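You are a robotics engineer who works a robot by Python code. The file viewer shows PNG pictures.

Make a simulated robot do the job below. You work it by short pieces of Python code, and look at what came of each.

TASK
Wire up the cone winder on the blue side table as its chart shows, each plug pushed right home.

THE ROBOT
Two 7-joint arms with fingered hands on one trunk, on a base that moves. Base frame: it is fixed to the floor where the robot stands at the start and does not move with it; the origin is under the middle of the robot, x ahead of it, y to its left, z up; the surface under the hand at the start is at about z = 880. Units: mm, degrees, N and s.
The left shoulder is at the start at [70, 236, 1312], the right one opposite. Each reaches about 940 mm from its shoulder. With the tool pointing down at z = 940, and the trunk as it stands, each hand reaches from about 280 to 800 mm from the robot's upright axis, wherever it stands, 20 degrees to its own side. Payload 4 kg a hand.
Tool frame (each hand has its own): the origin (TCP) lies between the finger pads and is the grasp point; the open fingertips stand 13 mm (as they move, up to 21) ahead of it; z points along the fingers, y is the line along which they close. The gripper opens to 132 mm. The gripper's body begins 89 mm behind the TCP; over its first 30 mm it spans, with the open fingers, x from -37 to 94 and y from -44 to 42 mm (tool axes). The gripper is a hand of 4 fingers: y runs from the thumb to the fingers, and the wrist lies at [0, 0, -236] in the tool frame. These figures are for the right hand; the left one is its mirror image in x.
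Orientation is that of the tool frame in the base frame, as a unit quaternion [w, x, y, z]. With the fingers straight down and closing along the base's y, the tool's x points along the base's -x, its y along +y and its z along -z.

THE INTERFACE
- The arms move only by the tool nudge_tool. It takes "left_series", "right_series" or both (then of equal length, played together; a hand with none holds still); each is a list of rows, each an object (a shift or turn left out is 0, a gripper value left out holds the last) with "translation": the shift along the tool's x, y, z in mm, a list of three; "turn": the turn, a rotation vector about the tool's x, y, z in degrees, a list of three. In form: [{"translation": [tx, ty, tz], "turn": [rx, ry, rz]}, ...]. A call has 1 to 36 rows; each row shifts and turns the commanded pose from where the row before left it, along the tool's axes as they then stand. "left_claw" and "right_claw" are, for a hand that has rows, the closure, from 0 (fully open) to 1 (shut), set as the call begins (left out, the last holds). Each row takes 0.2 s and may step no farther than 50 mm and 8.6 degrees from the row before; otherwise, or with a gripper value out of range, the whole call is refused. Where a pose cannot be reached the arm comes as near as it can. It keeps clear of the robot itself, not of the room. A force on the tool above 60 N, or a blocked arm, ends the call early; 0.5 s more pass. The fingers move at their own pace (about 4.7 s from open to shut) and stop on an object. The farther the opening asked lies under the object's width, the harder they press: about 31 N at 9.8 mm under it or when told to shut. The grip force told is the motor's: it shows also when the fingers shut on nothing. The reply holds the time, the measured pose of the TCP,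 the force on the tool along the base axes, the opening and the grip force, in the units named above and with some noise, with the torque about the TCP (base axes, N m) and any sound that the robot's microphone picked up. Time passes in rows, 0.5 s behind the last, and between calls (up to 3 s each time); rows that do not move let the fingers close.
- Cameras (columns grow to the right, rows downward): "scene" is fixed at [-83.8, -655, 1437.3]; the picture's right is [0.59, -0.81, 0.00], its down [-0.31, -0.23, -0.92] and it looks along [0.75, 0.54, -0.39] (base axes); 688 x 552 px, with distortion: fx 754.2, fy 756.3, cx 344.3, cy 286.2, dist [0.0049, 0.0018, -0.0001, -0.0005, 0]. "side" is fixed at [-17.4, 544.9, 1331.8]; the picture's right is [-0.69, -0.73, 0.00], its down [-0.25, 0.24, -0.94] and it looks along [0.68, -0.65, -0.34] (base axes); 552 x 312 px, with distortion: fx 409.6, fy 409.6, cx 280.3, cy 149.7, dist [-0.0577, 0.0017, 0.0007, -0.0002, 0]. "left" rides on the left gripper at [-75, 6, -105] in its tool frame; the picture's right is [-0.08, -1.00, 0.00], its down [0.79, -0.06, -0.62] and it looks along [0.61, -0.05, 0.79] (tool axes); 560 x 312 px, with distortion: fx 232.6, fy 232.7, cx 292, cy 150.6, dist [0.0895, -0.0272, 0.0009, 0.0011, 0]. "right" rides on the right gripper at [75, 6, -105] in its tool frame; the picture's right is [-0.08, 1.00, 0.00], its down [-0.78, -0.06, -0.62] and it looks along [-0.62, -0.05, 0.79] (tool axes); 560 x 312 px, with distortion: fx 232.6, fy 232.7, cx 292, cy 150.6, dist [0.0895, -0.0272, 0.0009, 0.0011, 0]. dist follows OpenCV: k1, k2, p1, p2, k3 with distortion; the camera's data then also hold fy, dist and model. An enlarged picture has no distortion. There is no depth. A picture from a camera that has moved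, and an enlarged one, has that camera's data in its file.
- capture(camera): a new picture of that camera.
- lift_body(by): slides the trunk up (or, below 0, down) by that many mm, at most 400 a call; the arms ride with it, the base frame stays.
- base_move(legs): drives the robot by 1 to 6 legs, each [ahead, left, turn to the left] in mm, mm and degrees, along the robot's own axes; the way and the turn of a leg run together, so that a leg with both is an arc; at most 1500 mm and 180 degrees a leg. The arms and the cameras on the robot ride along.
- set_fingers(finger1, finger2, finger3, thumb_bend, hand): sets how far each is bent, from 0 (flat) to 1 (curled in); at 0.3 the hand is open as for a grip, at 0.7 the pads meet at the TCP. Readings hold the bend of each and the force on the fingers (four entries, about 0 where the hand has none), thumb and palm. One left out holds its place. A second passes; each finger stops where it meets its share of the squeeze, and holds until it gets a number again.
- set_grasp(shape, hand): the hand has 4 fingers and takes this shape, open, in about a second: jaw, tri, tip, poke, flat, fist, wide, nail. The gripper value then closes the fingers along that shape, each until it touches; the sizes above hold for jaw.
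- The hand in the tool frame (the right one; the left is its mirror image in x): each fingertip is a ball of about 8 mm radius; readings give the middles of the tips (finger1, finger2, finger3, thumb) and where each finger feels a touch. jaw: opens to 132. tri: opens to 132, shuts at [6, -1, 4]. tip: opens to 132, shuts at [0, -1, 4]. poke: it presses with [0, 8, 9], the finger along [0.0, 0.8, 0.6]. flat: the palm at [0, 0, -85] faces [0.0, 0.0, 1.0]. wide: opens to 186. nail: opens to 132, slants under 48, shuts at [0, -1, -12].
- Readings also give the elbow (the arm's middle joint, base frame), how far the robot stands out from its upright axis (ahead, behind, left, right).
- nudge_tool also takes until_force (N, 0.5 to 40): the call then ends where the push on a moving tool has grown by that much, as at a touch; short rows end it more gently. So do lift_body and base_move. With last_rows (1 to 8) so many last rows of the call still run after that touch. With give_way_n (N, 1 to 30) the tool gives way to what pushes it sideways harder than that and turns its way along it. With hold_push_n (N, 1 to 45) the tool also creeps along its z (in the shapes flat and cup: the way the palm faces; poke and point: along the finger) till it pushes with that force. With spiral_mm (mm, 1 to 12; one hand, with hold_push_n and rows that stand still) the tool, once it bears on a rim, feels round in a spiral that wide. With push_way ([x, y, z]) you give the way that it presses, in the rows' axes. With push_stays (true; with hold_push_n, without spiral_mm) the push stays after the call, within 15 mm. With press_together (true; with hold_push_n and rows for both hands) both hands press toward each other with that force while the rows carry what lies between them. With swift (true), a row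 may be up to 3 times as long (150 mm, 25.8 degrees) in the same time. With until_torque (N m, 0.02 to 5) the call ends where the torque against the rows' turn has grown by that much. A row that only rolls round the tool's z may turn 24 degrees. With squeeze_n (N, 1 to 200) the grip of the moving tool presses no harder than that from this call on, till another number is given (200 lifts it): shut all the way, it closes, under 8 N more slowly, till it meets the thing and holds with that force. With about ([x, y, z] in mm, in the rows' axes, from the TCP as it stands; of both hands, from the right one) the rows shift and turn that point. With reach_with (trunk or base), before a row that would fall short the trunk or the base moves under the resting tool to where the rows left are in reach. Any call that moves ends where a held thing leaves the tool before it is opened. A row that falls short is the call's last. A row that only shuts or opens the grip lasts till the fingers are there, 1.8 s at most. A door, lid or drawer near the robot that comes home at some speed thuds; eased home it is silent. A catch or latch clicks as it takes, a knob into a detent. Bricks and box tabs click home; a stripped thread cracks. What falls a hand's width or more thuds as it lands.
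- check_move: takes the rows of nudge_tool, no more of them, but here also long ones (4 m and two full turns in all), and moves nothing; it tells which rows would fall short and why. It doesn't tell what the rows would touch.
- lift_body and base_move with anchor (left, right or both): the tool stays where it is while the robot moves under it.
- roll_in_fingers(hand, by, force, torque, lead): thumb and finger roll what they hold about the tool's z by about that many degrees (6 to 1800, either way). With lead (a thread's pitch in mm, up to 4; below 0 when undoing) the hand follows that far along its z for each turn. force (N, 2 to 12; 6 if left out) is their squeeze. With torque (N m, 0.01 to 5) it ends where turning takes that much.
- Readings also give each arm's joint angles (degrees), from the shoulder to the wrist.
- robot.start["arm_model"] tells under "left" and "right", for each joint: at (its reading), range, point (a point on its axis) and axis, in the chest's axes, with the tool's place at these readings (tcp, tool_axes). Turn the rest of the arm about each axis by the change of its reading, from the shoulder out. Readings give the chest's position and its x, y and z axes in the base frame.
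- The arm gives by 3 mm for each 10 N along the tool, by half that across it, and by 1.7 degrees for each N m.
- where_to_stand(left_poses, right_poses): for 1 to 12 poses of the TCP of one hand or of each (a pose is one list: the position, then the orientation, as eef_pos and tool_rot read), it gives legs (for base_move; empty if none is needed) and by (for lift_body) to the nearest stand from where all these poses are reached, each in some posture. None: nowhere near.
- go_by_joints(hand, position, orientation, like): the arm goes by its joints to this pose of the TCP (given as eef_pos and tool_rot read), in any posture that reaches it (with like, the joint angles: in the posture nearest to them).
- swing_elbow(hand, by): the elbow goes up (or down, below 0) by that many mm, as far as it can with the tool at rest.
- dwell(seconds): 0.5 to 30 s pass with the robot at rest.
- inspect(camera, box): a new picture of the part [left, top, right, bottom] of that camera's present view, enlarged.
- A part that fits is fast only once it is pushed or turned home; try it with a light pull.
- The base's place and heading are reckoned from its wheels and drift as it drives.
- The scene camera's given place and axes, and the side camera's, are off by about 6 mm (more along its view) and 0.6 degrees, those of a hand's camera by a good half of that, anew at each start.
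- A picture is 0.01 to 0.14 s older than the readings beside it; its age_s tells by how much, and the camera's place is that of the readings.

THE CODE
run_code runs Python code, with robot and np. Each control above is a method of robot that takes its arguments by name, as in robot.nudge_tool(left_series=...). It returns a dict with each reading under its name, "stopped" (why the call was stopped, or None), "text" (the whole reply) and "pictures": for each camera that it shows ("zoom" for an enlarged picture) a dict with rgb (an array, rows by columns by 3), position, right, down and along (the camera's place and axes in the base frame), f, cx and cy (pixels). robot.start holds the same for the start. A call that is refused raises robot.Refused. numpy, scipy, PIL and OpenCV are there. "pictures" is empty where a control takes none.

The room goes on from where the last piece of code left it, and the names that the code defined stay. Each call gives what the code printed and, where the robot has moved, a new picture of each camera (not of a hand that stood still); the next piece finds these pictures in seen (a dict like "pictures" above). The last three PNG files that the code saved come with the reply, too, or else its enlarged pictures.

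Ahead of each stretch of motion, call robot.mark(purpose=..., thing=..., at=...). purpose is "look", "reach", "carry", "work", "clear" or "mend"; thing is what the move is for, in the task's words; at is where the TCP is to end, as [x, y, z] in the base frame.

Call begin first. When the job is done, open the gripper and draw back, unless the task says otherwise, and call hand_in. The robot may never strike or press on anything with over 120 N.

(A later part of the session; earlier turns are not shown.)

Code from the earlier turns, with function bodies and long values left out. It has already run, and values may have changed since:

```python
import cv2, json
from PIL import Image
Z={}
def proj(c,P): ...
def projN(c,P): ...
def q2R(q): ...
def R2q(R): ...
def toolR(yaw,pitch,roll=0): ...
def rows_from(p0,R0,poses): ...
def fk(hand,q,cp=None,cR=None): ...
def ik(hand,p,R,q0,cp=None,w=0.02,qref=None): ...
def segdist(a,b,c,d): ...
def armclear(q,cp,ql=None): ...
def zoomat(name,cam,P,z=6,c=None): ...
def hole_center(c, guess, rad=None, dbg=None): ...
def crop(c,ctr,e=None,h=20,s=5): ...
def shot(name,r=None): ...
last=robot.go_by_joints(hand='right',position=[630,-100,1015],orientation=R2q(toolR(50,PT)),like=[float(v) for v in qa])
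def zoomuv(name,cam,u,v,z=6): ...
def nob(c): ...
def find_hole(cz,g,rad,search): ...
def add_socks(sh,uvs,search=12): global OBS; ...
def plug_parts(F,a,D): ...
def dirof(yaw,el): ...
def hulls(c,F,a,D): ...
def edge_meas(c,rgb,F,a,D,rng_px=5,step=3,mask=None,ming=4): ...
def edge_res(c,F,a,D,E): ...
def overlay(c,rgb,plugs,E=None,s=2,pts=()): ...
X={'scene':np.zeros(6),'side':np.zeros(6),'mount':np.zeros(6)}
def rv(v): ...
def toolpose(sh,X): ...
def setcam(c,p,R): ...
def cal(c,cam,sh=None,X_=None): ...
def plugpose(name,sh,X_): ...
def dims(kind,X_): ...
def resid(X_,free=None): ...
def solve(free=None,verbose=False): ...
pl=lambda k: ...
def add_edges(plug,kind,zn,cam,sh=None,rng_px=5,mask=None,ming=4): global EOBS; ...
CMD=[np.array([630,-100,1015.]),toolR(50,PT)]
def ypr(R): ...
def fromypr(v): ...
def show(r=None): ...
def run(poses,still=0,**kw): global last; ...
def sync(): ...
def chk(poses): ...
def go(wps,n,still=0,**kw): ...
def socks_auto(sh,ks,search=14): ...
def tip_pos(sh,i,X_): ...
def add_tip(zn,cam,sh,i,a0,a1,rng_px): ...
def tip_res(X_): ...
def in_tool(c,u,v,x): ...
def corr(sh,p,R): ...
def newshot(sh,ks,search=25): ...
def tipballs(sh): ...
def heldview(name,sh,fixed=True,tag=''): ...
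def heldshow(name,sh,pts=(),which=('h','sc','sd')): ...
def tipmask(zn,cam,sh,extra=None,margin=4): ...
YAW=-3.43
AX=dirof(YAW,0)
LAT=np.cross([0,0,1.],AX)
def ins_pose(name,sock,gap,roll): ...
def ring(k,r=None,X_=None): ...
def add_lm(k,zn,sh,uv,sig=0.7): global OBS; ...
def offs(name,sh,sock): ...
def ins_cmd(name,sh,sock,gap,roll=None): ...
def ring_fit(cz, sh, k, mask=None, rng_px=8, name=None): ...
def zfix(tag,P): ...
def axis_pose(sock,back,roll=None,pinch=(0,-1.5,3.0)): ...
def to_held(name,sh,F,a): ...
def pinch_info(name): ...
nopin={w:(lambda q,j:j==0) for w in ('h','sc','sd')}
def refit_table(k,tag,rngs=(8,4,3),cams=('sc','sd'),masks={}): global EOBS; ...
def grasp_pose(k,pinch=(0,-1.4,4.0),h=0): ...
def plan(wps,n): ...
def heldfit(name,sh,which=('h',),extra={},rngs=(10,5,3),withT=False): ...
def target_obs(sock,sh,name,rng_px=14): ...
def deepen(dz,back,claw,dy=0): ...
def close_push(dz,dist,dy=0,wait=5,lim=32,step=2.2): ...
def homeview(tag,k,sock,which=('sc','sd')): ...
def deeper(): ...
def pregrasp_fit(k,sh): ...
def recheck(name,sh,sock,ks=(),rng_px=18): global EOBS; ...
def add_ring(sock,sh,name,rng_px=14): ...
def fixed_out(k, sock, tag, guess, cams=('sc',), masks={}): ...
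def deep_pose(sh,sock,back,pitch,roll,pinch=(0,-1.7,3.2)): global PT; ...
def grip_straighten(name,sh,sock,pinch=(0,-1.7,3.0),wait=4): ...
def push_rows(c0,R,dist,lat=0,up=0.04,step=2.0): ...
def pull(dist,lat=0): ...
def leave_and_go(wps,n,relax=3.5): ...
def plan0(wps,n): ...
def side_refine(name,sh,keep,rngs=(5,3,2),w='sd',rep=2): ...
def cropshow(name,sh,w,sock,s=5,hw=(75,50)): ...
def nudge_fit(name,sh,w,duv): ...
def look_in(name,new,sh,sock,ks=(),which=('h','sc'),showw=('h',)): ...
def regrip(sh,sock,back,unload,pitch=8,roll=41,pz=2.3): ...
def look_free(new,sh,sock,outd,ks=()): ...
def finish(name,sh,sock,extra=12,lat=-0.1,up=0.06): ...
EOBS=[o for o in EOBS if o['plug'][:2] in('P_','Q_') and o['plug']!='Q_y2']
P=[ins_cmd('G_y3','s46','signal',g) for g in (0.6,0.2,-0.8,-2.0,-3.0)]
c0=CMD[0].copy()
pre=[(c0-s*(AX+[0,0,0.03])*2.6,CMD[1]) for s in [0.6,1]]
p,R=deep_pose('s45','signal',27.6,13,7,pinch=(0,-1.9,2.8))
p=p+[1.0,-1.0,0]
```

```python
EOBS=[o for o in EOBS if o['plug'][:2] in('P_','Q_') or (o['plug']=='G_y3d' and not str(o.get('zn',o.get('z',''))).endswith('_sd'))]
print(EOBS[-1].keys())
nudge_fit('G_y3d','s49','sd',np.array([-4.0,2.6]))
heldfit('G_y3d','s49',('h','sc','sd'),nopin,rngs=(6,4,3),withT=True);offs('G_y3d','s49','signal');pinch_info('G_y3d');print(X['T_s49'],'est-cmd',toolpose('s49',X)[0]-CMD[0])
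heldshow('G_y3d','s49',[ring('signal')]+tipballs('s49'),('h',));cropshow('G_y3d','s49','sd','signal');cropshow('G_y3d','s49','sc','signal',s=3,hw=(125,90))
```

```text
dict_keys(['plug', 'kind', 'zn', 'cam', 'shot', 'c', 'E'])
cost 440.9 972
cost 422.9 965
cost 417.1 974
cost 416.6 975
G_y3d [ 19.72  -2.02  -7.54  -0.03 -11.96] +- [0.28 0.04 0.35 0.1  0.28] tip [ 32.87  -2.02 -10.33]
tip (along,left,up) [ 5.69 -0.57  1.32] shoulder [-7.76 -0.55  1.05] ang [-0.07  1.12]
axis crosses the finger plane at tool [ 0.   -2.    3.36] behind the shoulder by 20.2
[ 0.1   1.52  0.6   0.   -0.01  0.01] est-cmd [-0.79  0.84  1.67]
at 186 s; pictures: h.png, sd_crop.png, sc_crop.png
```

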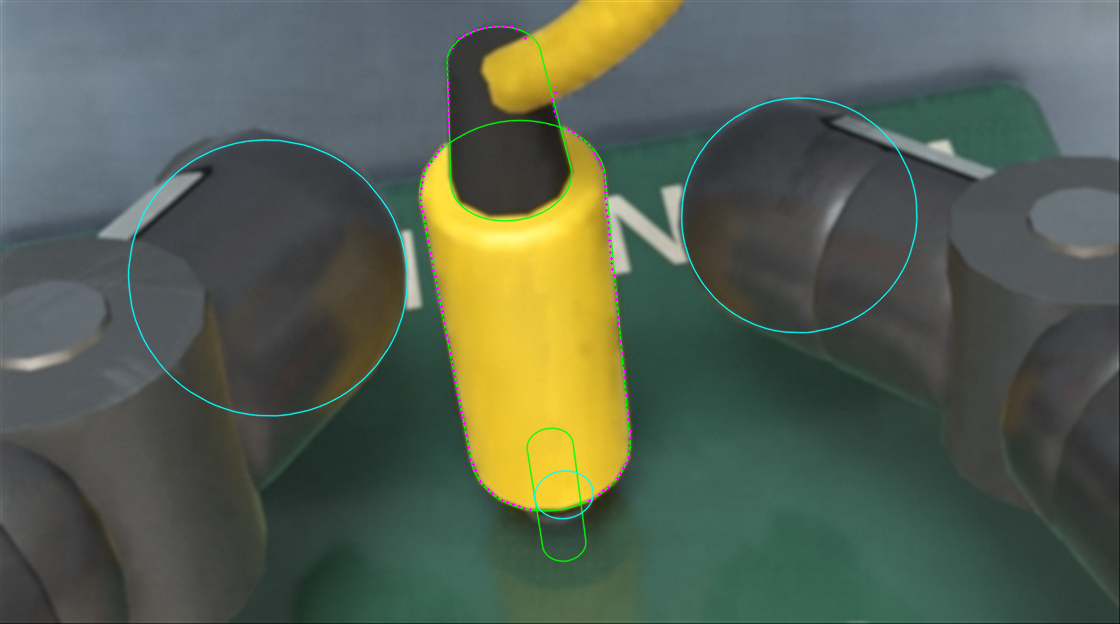

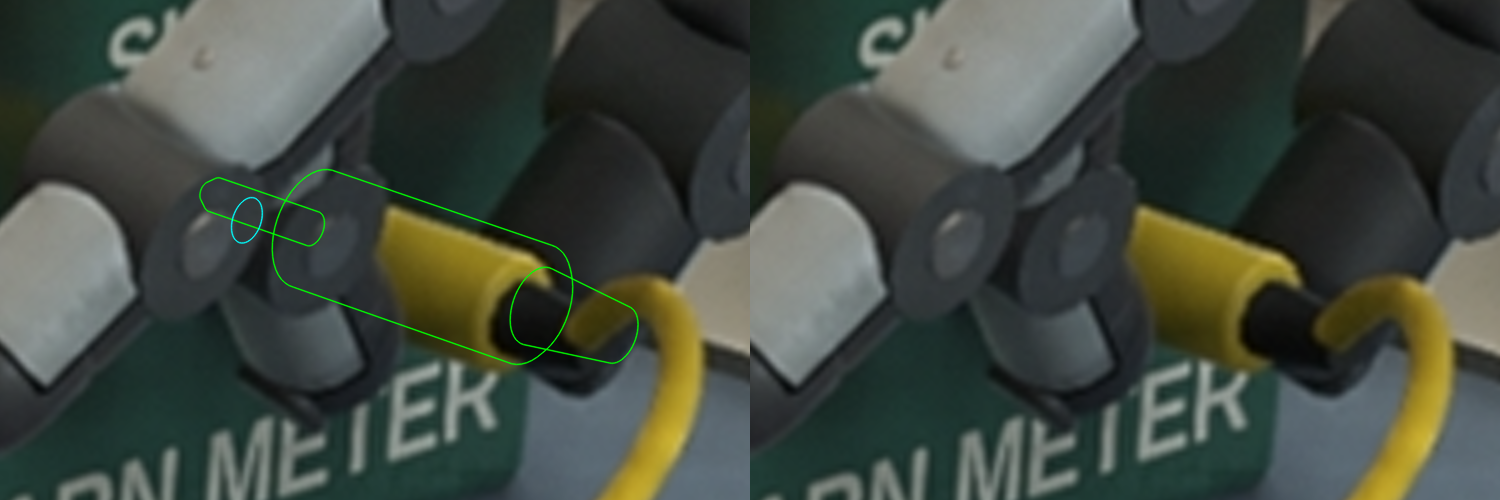

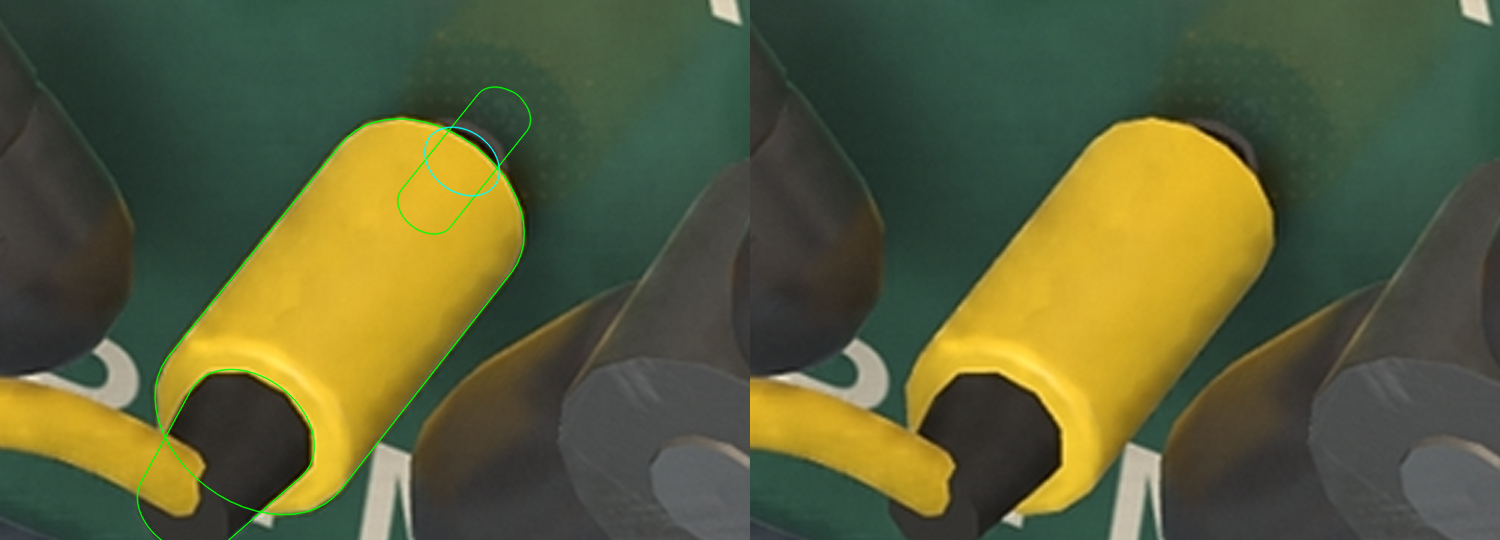

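```python
EOBS=[o for o in EOBS if o['plug'][:2] in('P_','Q_') or (o['plug']=='G_y3d' and not o['zn'].endswith('_sd'))]
nudge_fit('G_y3d','s49','sd',np.array([-4.0,2.6]));offs('G_y3d','s49','signal');pinch_info('G_y3d');print(X['T_s49'],'est-cmd',toolpose('s49',X)[0]-CMD[0])
cropshow('G_y3d','s49','sd','signal');cropshow('G_y3d','s49','sc','signal',s=3,hw=(125,90))
A,B,outd=grip_straighten('G_y3d','s49','signal',pinch=(0,-1.8,3.2));print(A[0]-CMD[0],ypr(A[1])-ypr(CMD[1]),B[0]-CMD[0],outd)
```

```text
cost 443.1 975
tip (along,left,up) [ 7.48  0.13 -0.15] shoulder [-5.96  0.13 -0.49] ang [-0.    1.44]
axis crosses the finger plane at tool [ 0.   -2.11  4.26] behind the shoulder by 20.8
[ 1.04  2.11 -0.2   0.01  0.03 -0.02] est-cmd [0.16 1.43 0.88]
axis crosses the finger plane at tool [ 0.   -2.11  4.26] behind the shoulder by 20.8
[ 0.15 -0.18 -1.08] [-0.01  1.44  0.04] [ 0.21 -0.32 -0.05] 5.964181209843212
at 186 s; pictures: sd_crop.png, sc_crop.png
```

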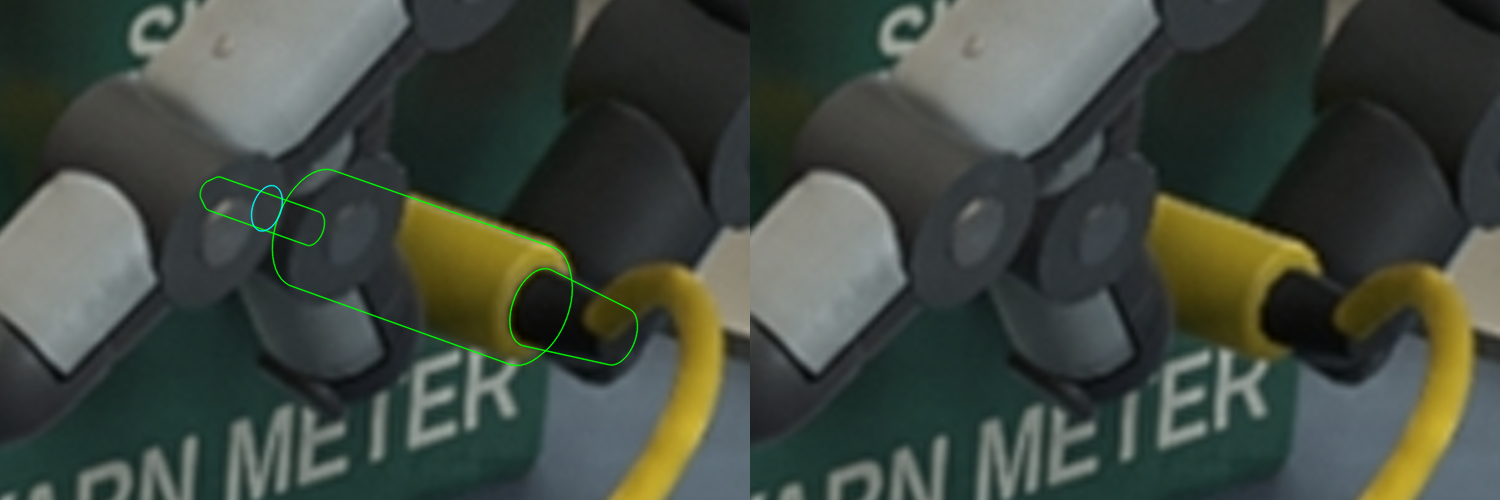

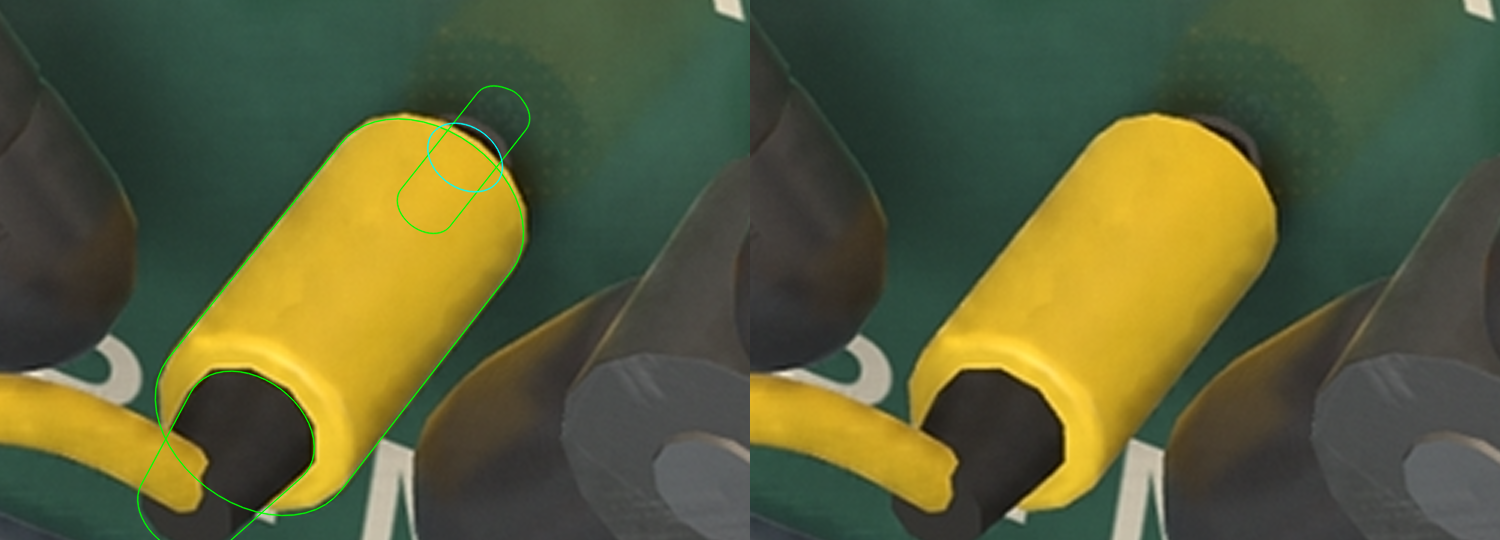

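```python
run([(CMD[0]+[0.1,-0.2,-0.8],CMD[1])],still=5,right_claw=1.0,squeeze_n=200)
EOBS=[o for o in EOBS if o['plug'][:2] in('P_','Q_')]
newshot('s50',[]);X['T_s50']=X['T_s49'].copy();X['G_y3e']=X['G_y3d']+[0,0,0.8,0,0];heldview('G_y3e','s50');heldfit('G_y3e','s50',('h','sc','sd'),nopin,rngs=(16,10,6,3),withT=True);offs('G_y3e','s50','signal');pinch_info('G_y3e');print('est-cmd',toolpose('s50',X)[0]-CMD[0]);cropshow('G_y3e','s50','sc','signal',s=3,hw=(125,90));cropshow('G_y3e','s50','sd','signal');heldshow('G_y3e','s50',[ring('signal')],('h',))
```

```text
t 187.9 stopped None pos [ 682.2 -477.3  920.8] ypr [-4.88 12.93  7.37] err [-1.23  0.29 -0.19] [ 0.17 -0.16 -0.06]
right_ft_force: [1.0, -0.4, -0.1] | right_mean force: [0.46, -0.45, -0.13] | right_moment: [-0.01, 0.01, 0.03] | right_width: 8.0 | right_finger_force: 31.1 | right_bend: [0.2, 0.69, 0.25, 0.67] | right_finger forces: [0.0, 26.2, 0.0, 0.0, 27.5, 0.0] | right_fingertips: [[22.3, 84.5, 1.3], [-0.3, 9.7, 4.2], [-23.1, 79.7, 3.0], [0.3, -11.1, 1.8]] | right_touch: [-, [-0.4, 5.0, 2.8], -, [0.1, -4.7, 1.3]] | right_joint angles: [87.5, 80.4, -105.3, 61.5, -60.1, 14.1, 6.7] | right joints allow a turn about the tool's z of: [170.0, -180.0] | chest position: [18.5, 48.2, 1311.4]
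s50 cam in tool [  74.6     5.29 -104.94] [-28.94 -31.11  90.76]
est [ 682.19 -477.65  920.59] [-4.98 12.89  7.44]
cost 448.4 767
cost 443.6 786
cost 434.2 775
cost 430.9 770
G_y3e [19.1  -0.55 -3.19  0.2  -7.87] +- [0.84 0.12 0.9  0.24 0.75] tip [32.42 -0.5  -5.03]
tip (along,left,up) [ 3.59 -0.27  3.59] shoulder [-9.81 -0.19  2.39] ang [-0.34  5.11]
axis crosses the finger plane at tool [ 0.   -0.62  0.55] behind the shoulder by 19.3
est-cmd [-1.38  0.49 -0.42]
at 188 s; pictures: scene, right, side, sc_crop.png, sd_crop.png, h.png
```

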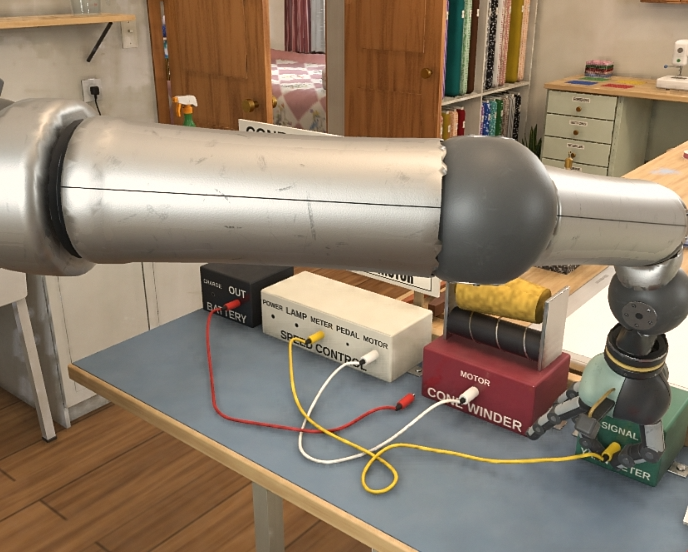

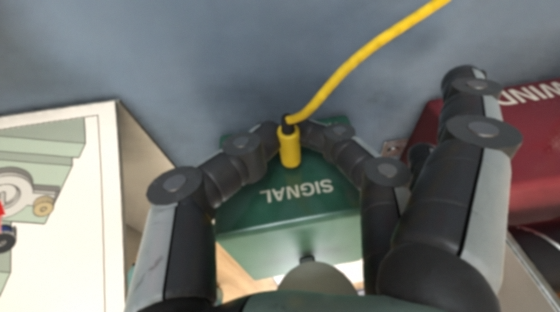

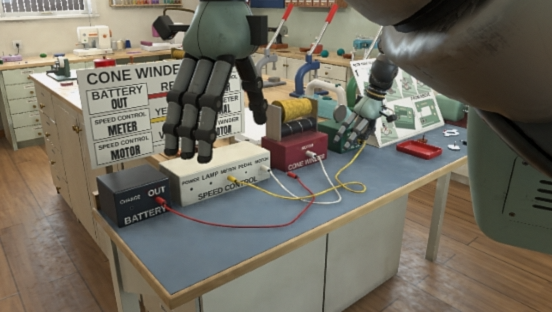

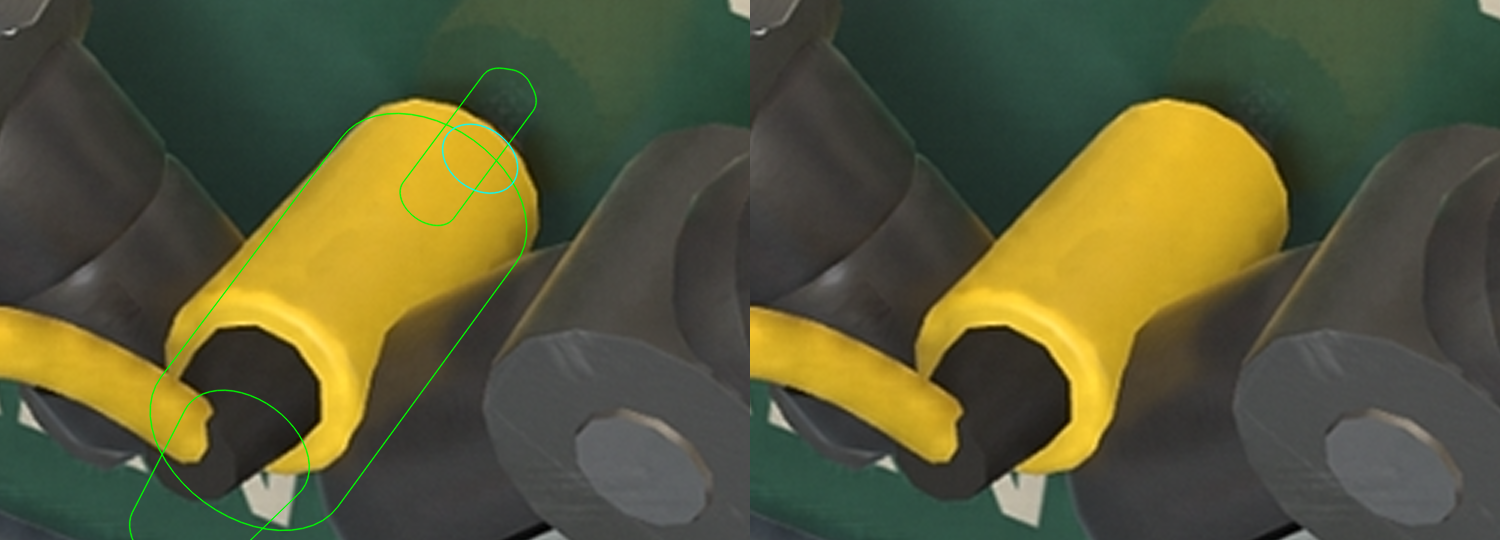

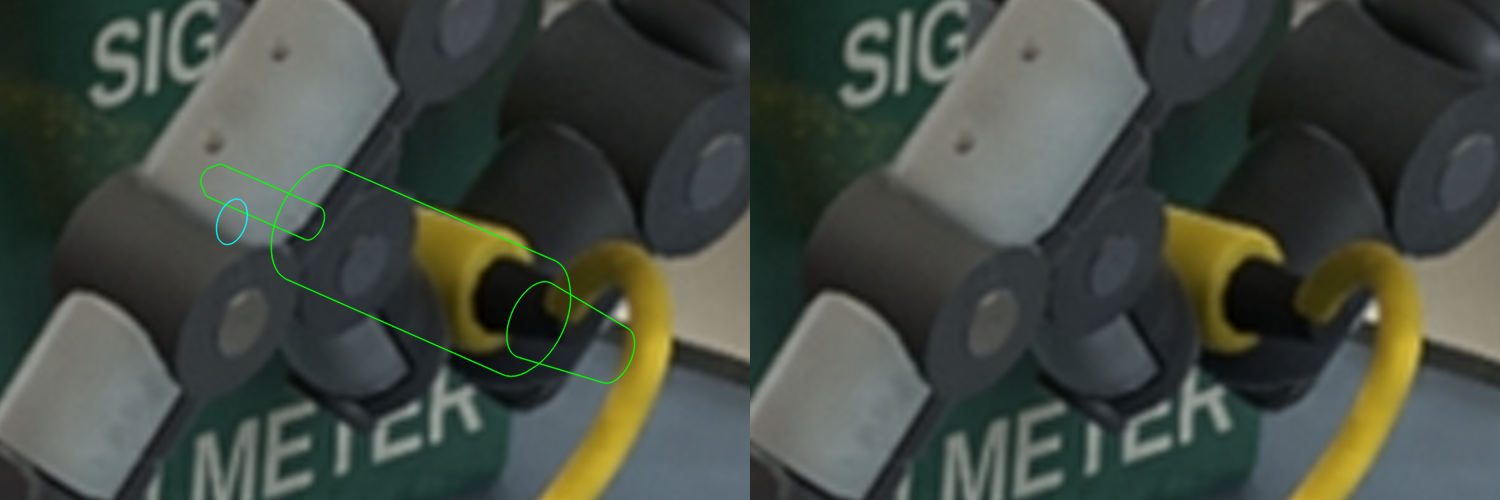

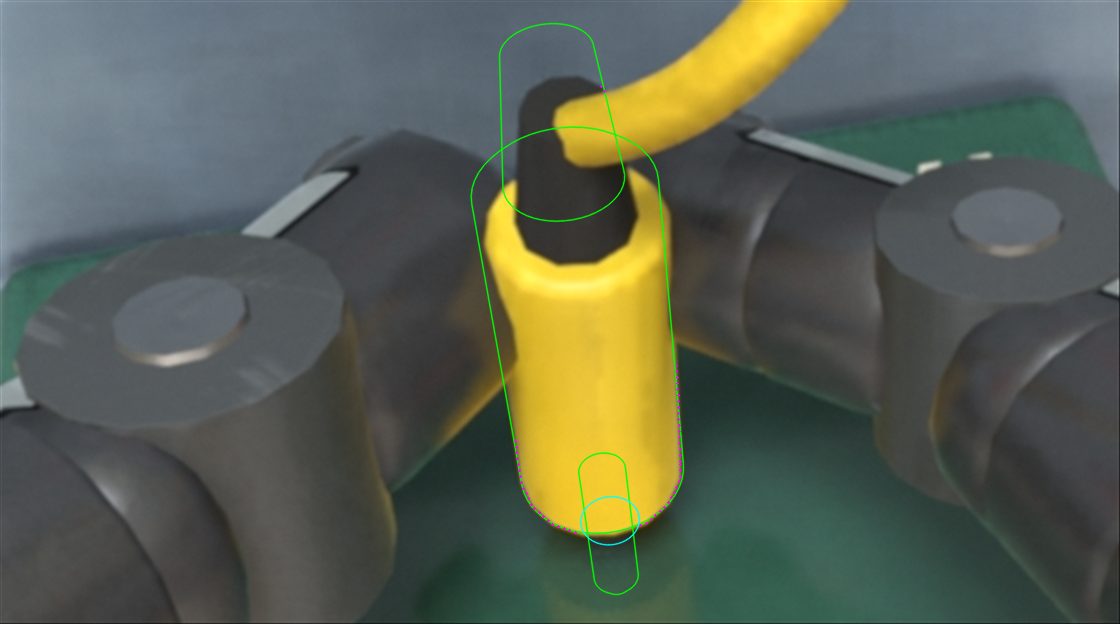

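```python
EOBS=[o for o in EOBS if o['plug'][:2] in('P_','Q_')]
X['T_s50']=np.array([0.7,1.7,0.3,0,0,0.])
to_held('G_y3e','s50',X['L_signal']-AX*6+[0,0,0.6],dirof(YAW,-3.5))
heldfit('G_y3e','s50',('h','sc','sd'),nopin,rngs=(24,16,10,6,3),withT=True);offs('G_y3e','s50','signal');pinch_info('G_y3e');print(X['T_s50'],'est-cmd',toolpose('s50',X)[0]-CMD[0]);cropshow('G_y3e','s50','sc','signal',s=3,hw=(125,90));cropshow('G_y3e','s50','sd','signal');heldshow('G_y3e','s50',[ring('signal')]+tipballs('s50'),('h',))
```

```text
cost 468.5 819
cost 448.6 806
cost 442.1 806
cost 435.5 808
cost 429.1 813
G_y3e [ 20.58  -0.78  -5.25  -1.59 -15.44] +- [0.43 0.08 0.49 0.17 0.37] tip [33.54 -1.14 -8.83]
tip (along,left,up) [ 6.1  -0.4   0.92] shoulder [-7.34 -0.14  1.53] ang [-1.1  -2.62]
axis crosses the finger plane at tool [ 0.   -0.21 -0.44] behind the shoulder by 21.4
[ 0.42  0.57  0.82 -0.   -0.   -0.  ] est-cmd [-0.82  0.51  0.41]
at 188 s; pictures: sc_crop.png, sd_crop.png, h.png
```

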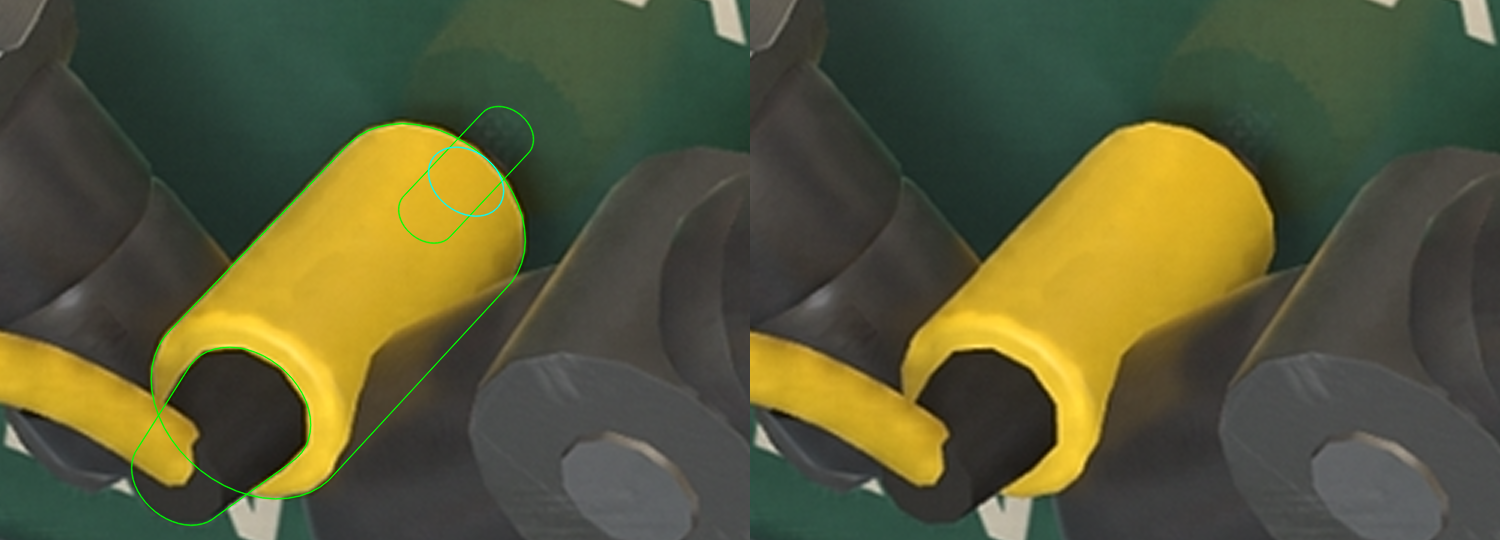

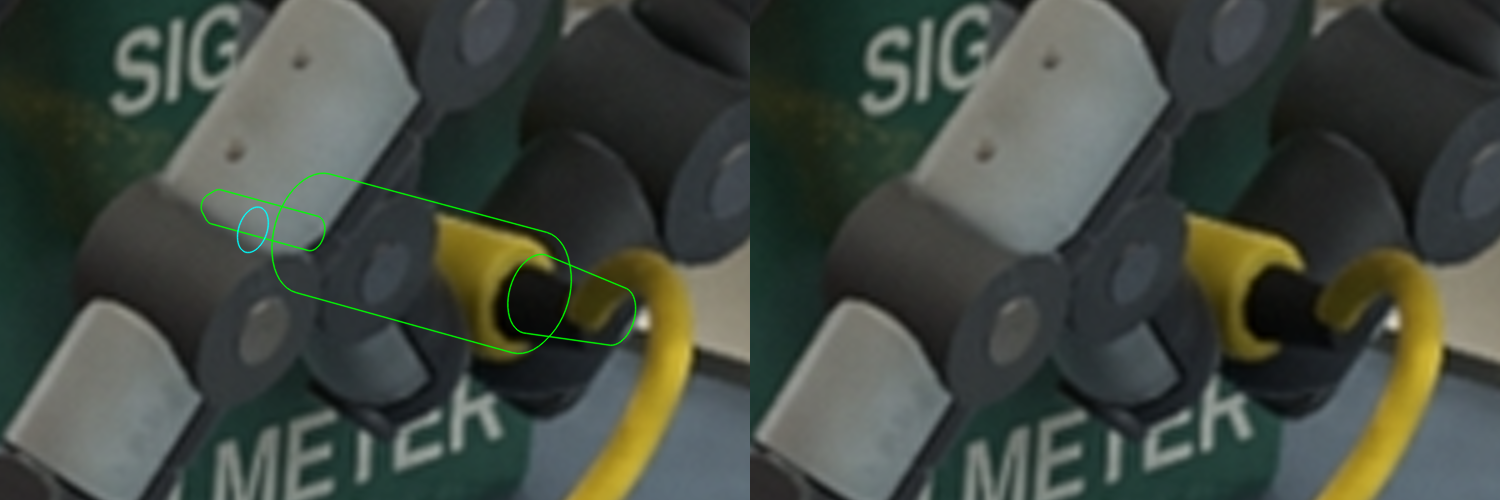

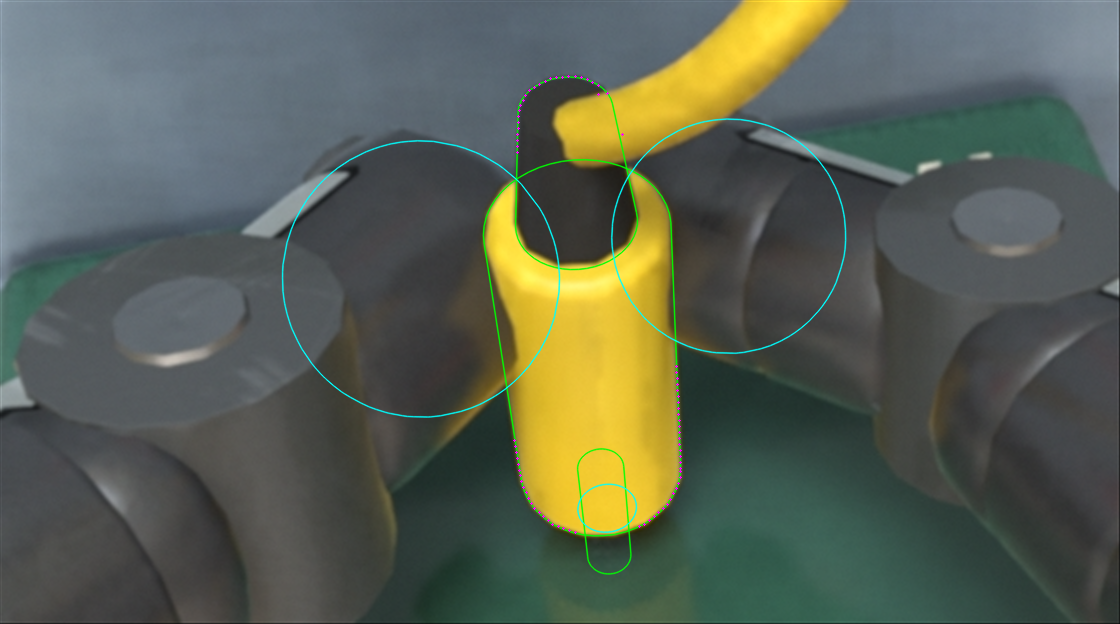

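```python
robot.mark(purpose='work',thing='yellow plug into YARN METER SIGNAL',at=[float(v) for v in CMD[0]+AX*6])
c1=CMD[0]+AX*0.8+[0,-0.2,-0.2]
run([(c1,CMD[1])]+push_rows(c1,CMD[1],17.0,lat=-0.04,up=0.01),still=2,until_force=30)
print([l for l in last['text'].split('\n') if 'heard' in l or 'sound' in l])
homeview('hv_y2','y2','signal')
```

```text
t 190.8 stopped None pos [ 691.2 -479.4  919.3] ypr [-5.08 12.1   7.58] err [-9.95  0.13 -1.66] [-0.03 -0.99  0.15]
right_ft_force: [-19.0, 4.3, 0.1] | right_mean force: [-18.33, 4.94, 0.03] | right_moment: [0.01, 0.0, 0.0] | right_width: 8.3 | right_finger_force: 31.5 | right_bend: [0.27, 0.69, 0.27, 0.67] | right_finger forces: [0.1, 29.6, 0.1, 0.0, 27.1, 0.0] | right_fingertips: [[22.5, 77.9, 3.9], [-0.1, 10.3, 6.2], [-23.1, 78.5, 3.6], [0.3, -11.1, 1.8]] | right_touch: [-, [0.4, 5.3, 3.4], -, [0.8, -5.8, 0.5]] | right_joint angles: [86.6, 76.8, -105.8, 55.7, -60.6, 16.6, 5.1] | right joints allow a turn about the tool's z of: [170.0, -190.0] | chest position: [15.8, 49.0, 1311.0] | heard: snap
['heard: snap']
at 191 s; pictures: scene, right, side, sc.png, sd.png
```

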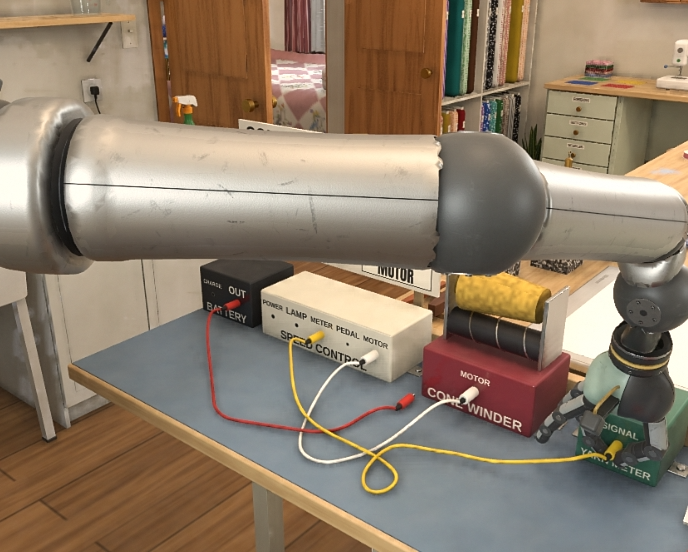

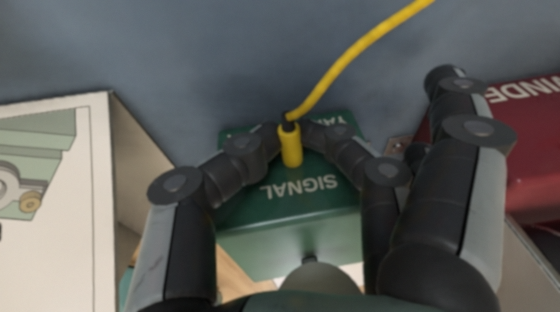

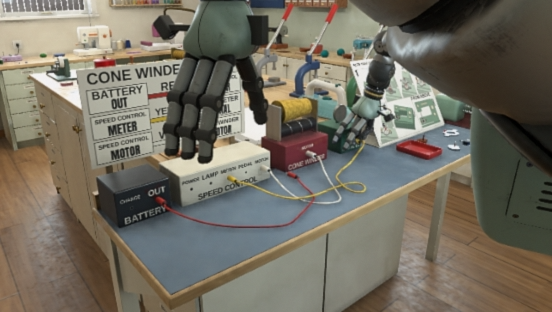

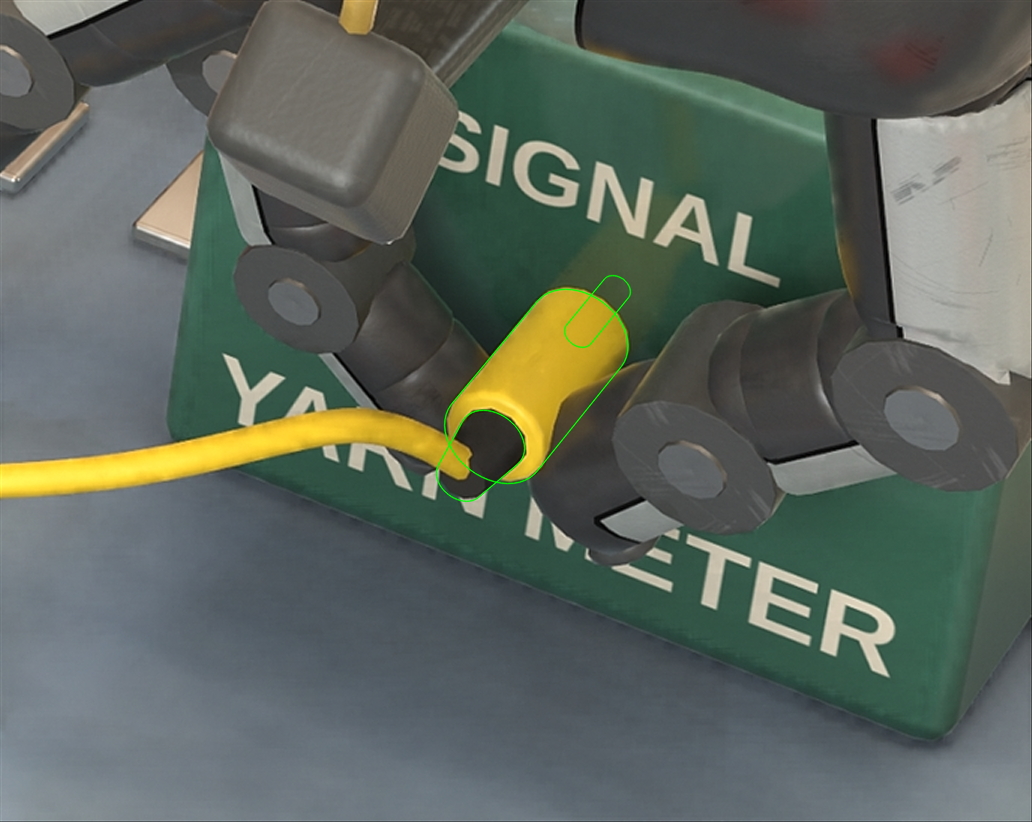

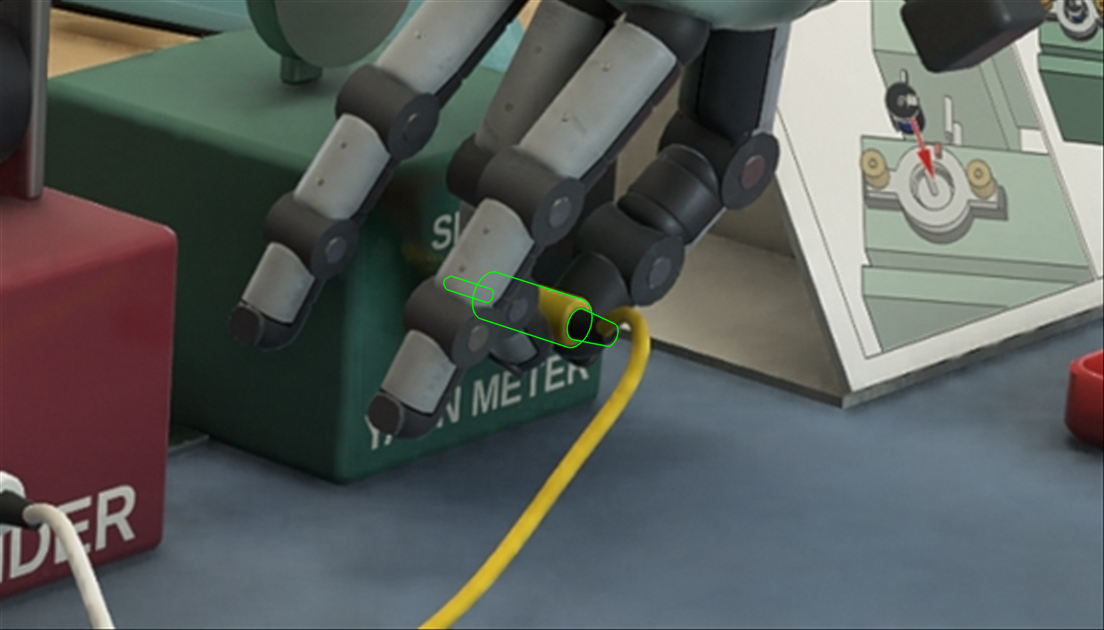

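```python
robot.mark(purpose='work',thing='yellow plug (light pull to check)',at=[688.,-479.,920.])
pull(12.8,lat=-0.06)
homeview('hv_y2b','y2','signal',which=('sc',))
EOBS=[o for o in EOBS if o['plug'][:2] in('P_','Q_')]
refit_table('r2','fr2b');heldshow('Q_r2','fr2b',[],('sd',))
```

```text
t 192.3 stopped None pos [ 689.7 -478.5  920.5] ypr [-5.01 13.04  7.39] err [ 1.28 -0.5   0.05] [ 0.04 -0.05 -0.04]
right_ft_force: [1.3, -2.5, 0.3] | right_mean force: [1.97, -2.05, -0.27] | right_moment: [0.04, 0.01, -0.01] | right_width: 8.3 | right_finger_force: 31.2 | right_bend: [0.27, 0.69, 0.27, 0.67] | right_finger forces: [0.1, 27.4, 0.0, 0.0, 30.2, 0.1] | right_fingertips: [[22.5, 77.9, 3.9], [-0.1, 10.3, 6.2], [-23.1, 78.5, 3.6], [0.3, -11.1, 1.8]] | right_touch: [-, [0.1, 5.7, 2.9], -, [-0.3, -5.2, 1.3]] | right_joint angles: [86.8, 79.5, -104.8, 60.2, -59.8, 14.3, 6.4] | right joints allow a turn about the tool's z of: [170.0, -180.0] | chest position: [18.6, 48.1, 1311.7]
pull 2.089120554814753
cost 460.7 861
cost 434.5 858
cost 432.7 862
Q_r2 [ 708.86 -195.54  885.54   -0.3     0.34] +- [0.18 0.11 0.12 0.28 0.29] was [ 672.68 -190.83  885.55   81.37    0.33]
at 192 s; pictures: scene, side, sc.png, sd.png
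```

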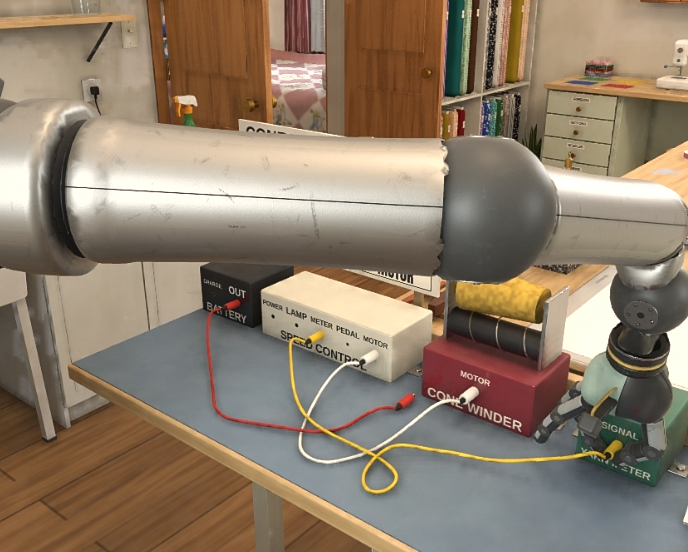

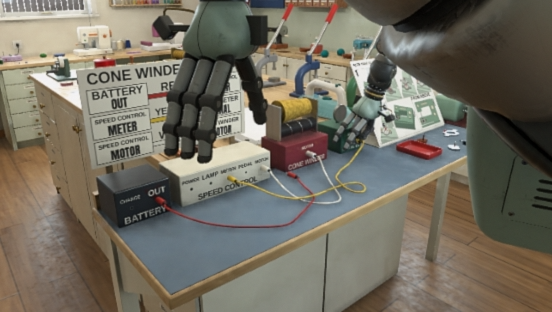

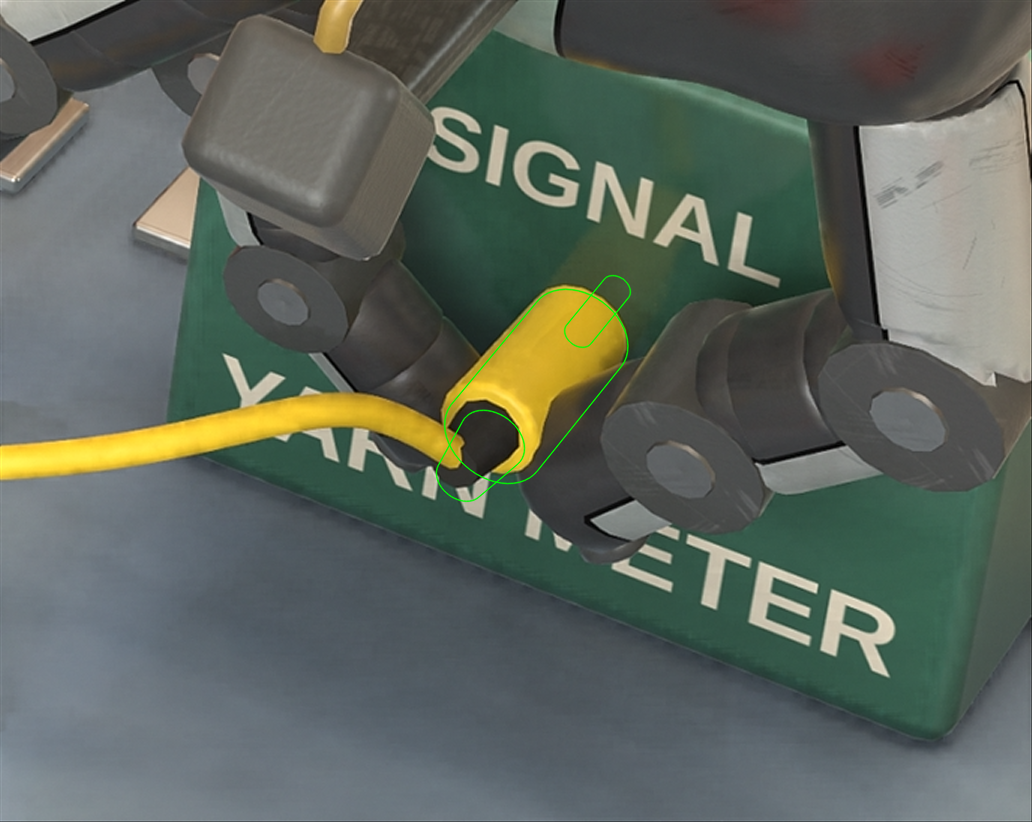

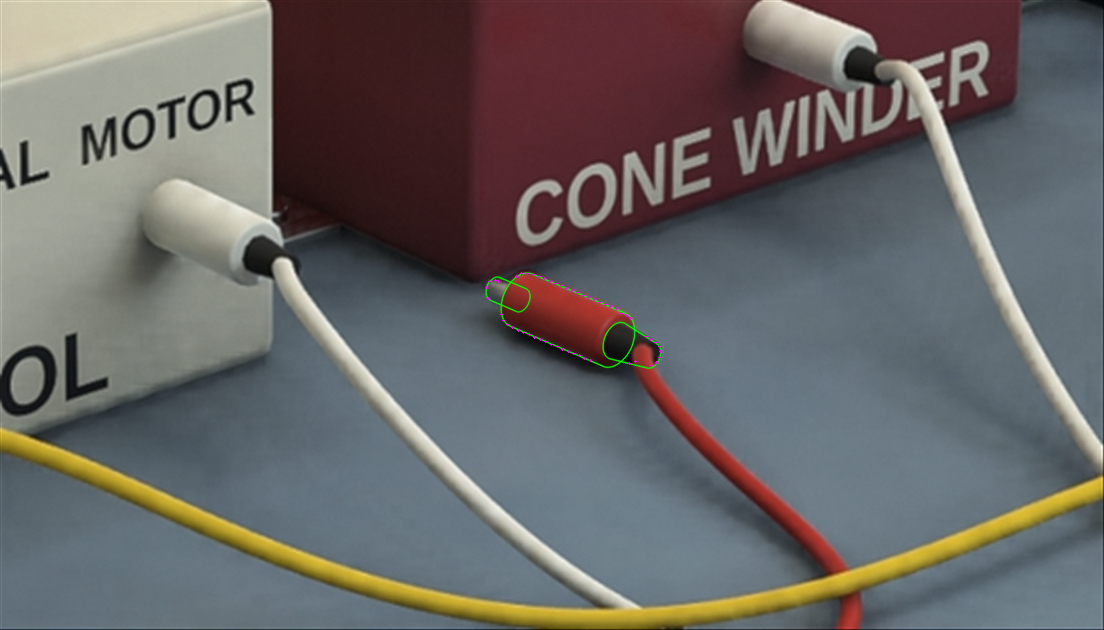

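```python
run([(CMD[0]-(AX+LAT*0.22)*v,CMD[1]) for v in (1.5,3.5,5.0)],still=2);print('pull',np.array(last['right_mean force'])@AX)
homeview('hv_y2c','y2','signal',which=('sc',))
def rect_tool(sh,zn,cam,xt,yr=(-70,130),zr=(-110,30),s=5):
    p,R=toolpose(sh,X);c=cal(Z[zn],cam)
    yy,zz=np.meshgrid(np.arange(yr[0],yr[1],1/s),np.arange(zr[0],zr[1],1/s))
    P=p+np.stack([np.full(yy.size,xt),yy.ravel(),zz.ravel()],1)@R.T
    uv=projN(c,P).reshape(yy.shape+(2,)).astype(np.float32)
    im=cv2.remap(Z[zn]['rgb'],uv[...,0],uv[...,1],cv2.INTER_CUBIC).copy()
    for y in range(-60,yr[1],20): cv2.line(im,((y-yr[0])*s,0),((y-yr[0])*s,im.shape[0]),(0,255,255),1);cv2.putText(im,str(y),((y-yr[0])*s+2,12),0,0.45,(255,255,0),1)
    for z in range(-100,zr[1],20): cv2.line(im,(0,(z-zr[0])*s),(im.shape[1],(z-zr[0])*s),(0,255,255),1);cv2.putText(im,str(z),(2,(z-zr[0])*s-2),0,0.45,(255,255,0),1)
    return im
Image.fromarray(rect_tool('s49','s49_sd','side',33)).save('rect.png')
Image.fromarray(Z['s49_sd']['rgb']).save('s49sd.png')
```

```text
t 193.4 stopped None pos [ 688.  -478.6  919.5] ypr [-4.92 13.27  7.5 ] err [ 4.63  0.2  -0.95] [0.13 0.18 0.08]
right_ft_force: [9.1, -1.8, -0.1] | right_mean force: [8.22, -2.16, -0.23] | right_moment: [0.02, 0.02, -0.02] | right_width: 8.3 | right_finger_force: 30.8 | right_bend: [0.27, 0.69, 0.27, 0.67] | right_finger forces: [0.0, 27.2, 0.0, 0.0, 29.4, 0.0] | right_fingertips: [[22.5, 77.9, 3.9], [-0.1, 10.3, 6.2], [-23.1, 78.5, 3.6], [0.3, -11.1, 1.8]] | right_touch: [-, [-0.7, 5.9, 3.1], -, [-0.1, -4.7, 0.3]] | right_joint angles: [86.8, 80.2, -104.6, 61.2, -59.6, 14.0, 6.5] | right joints allow a turn about the tool's z of: [170.0, -180.0] | chest position: [20.4, 48.7, 1311.7]
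pull 8.334505739148156
at 193 s; pictures: scene, side, sc.png, rect.png, s49sd.png
```

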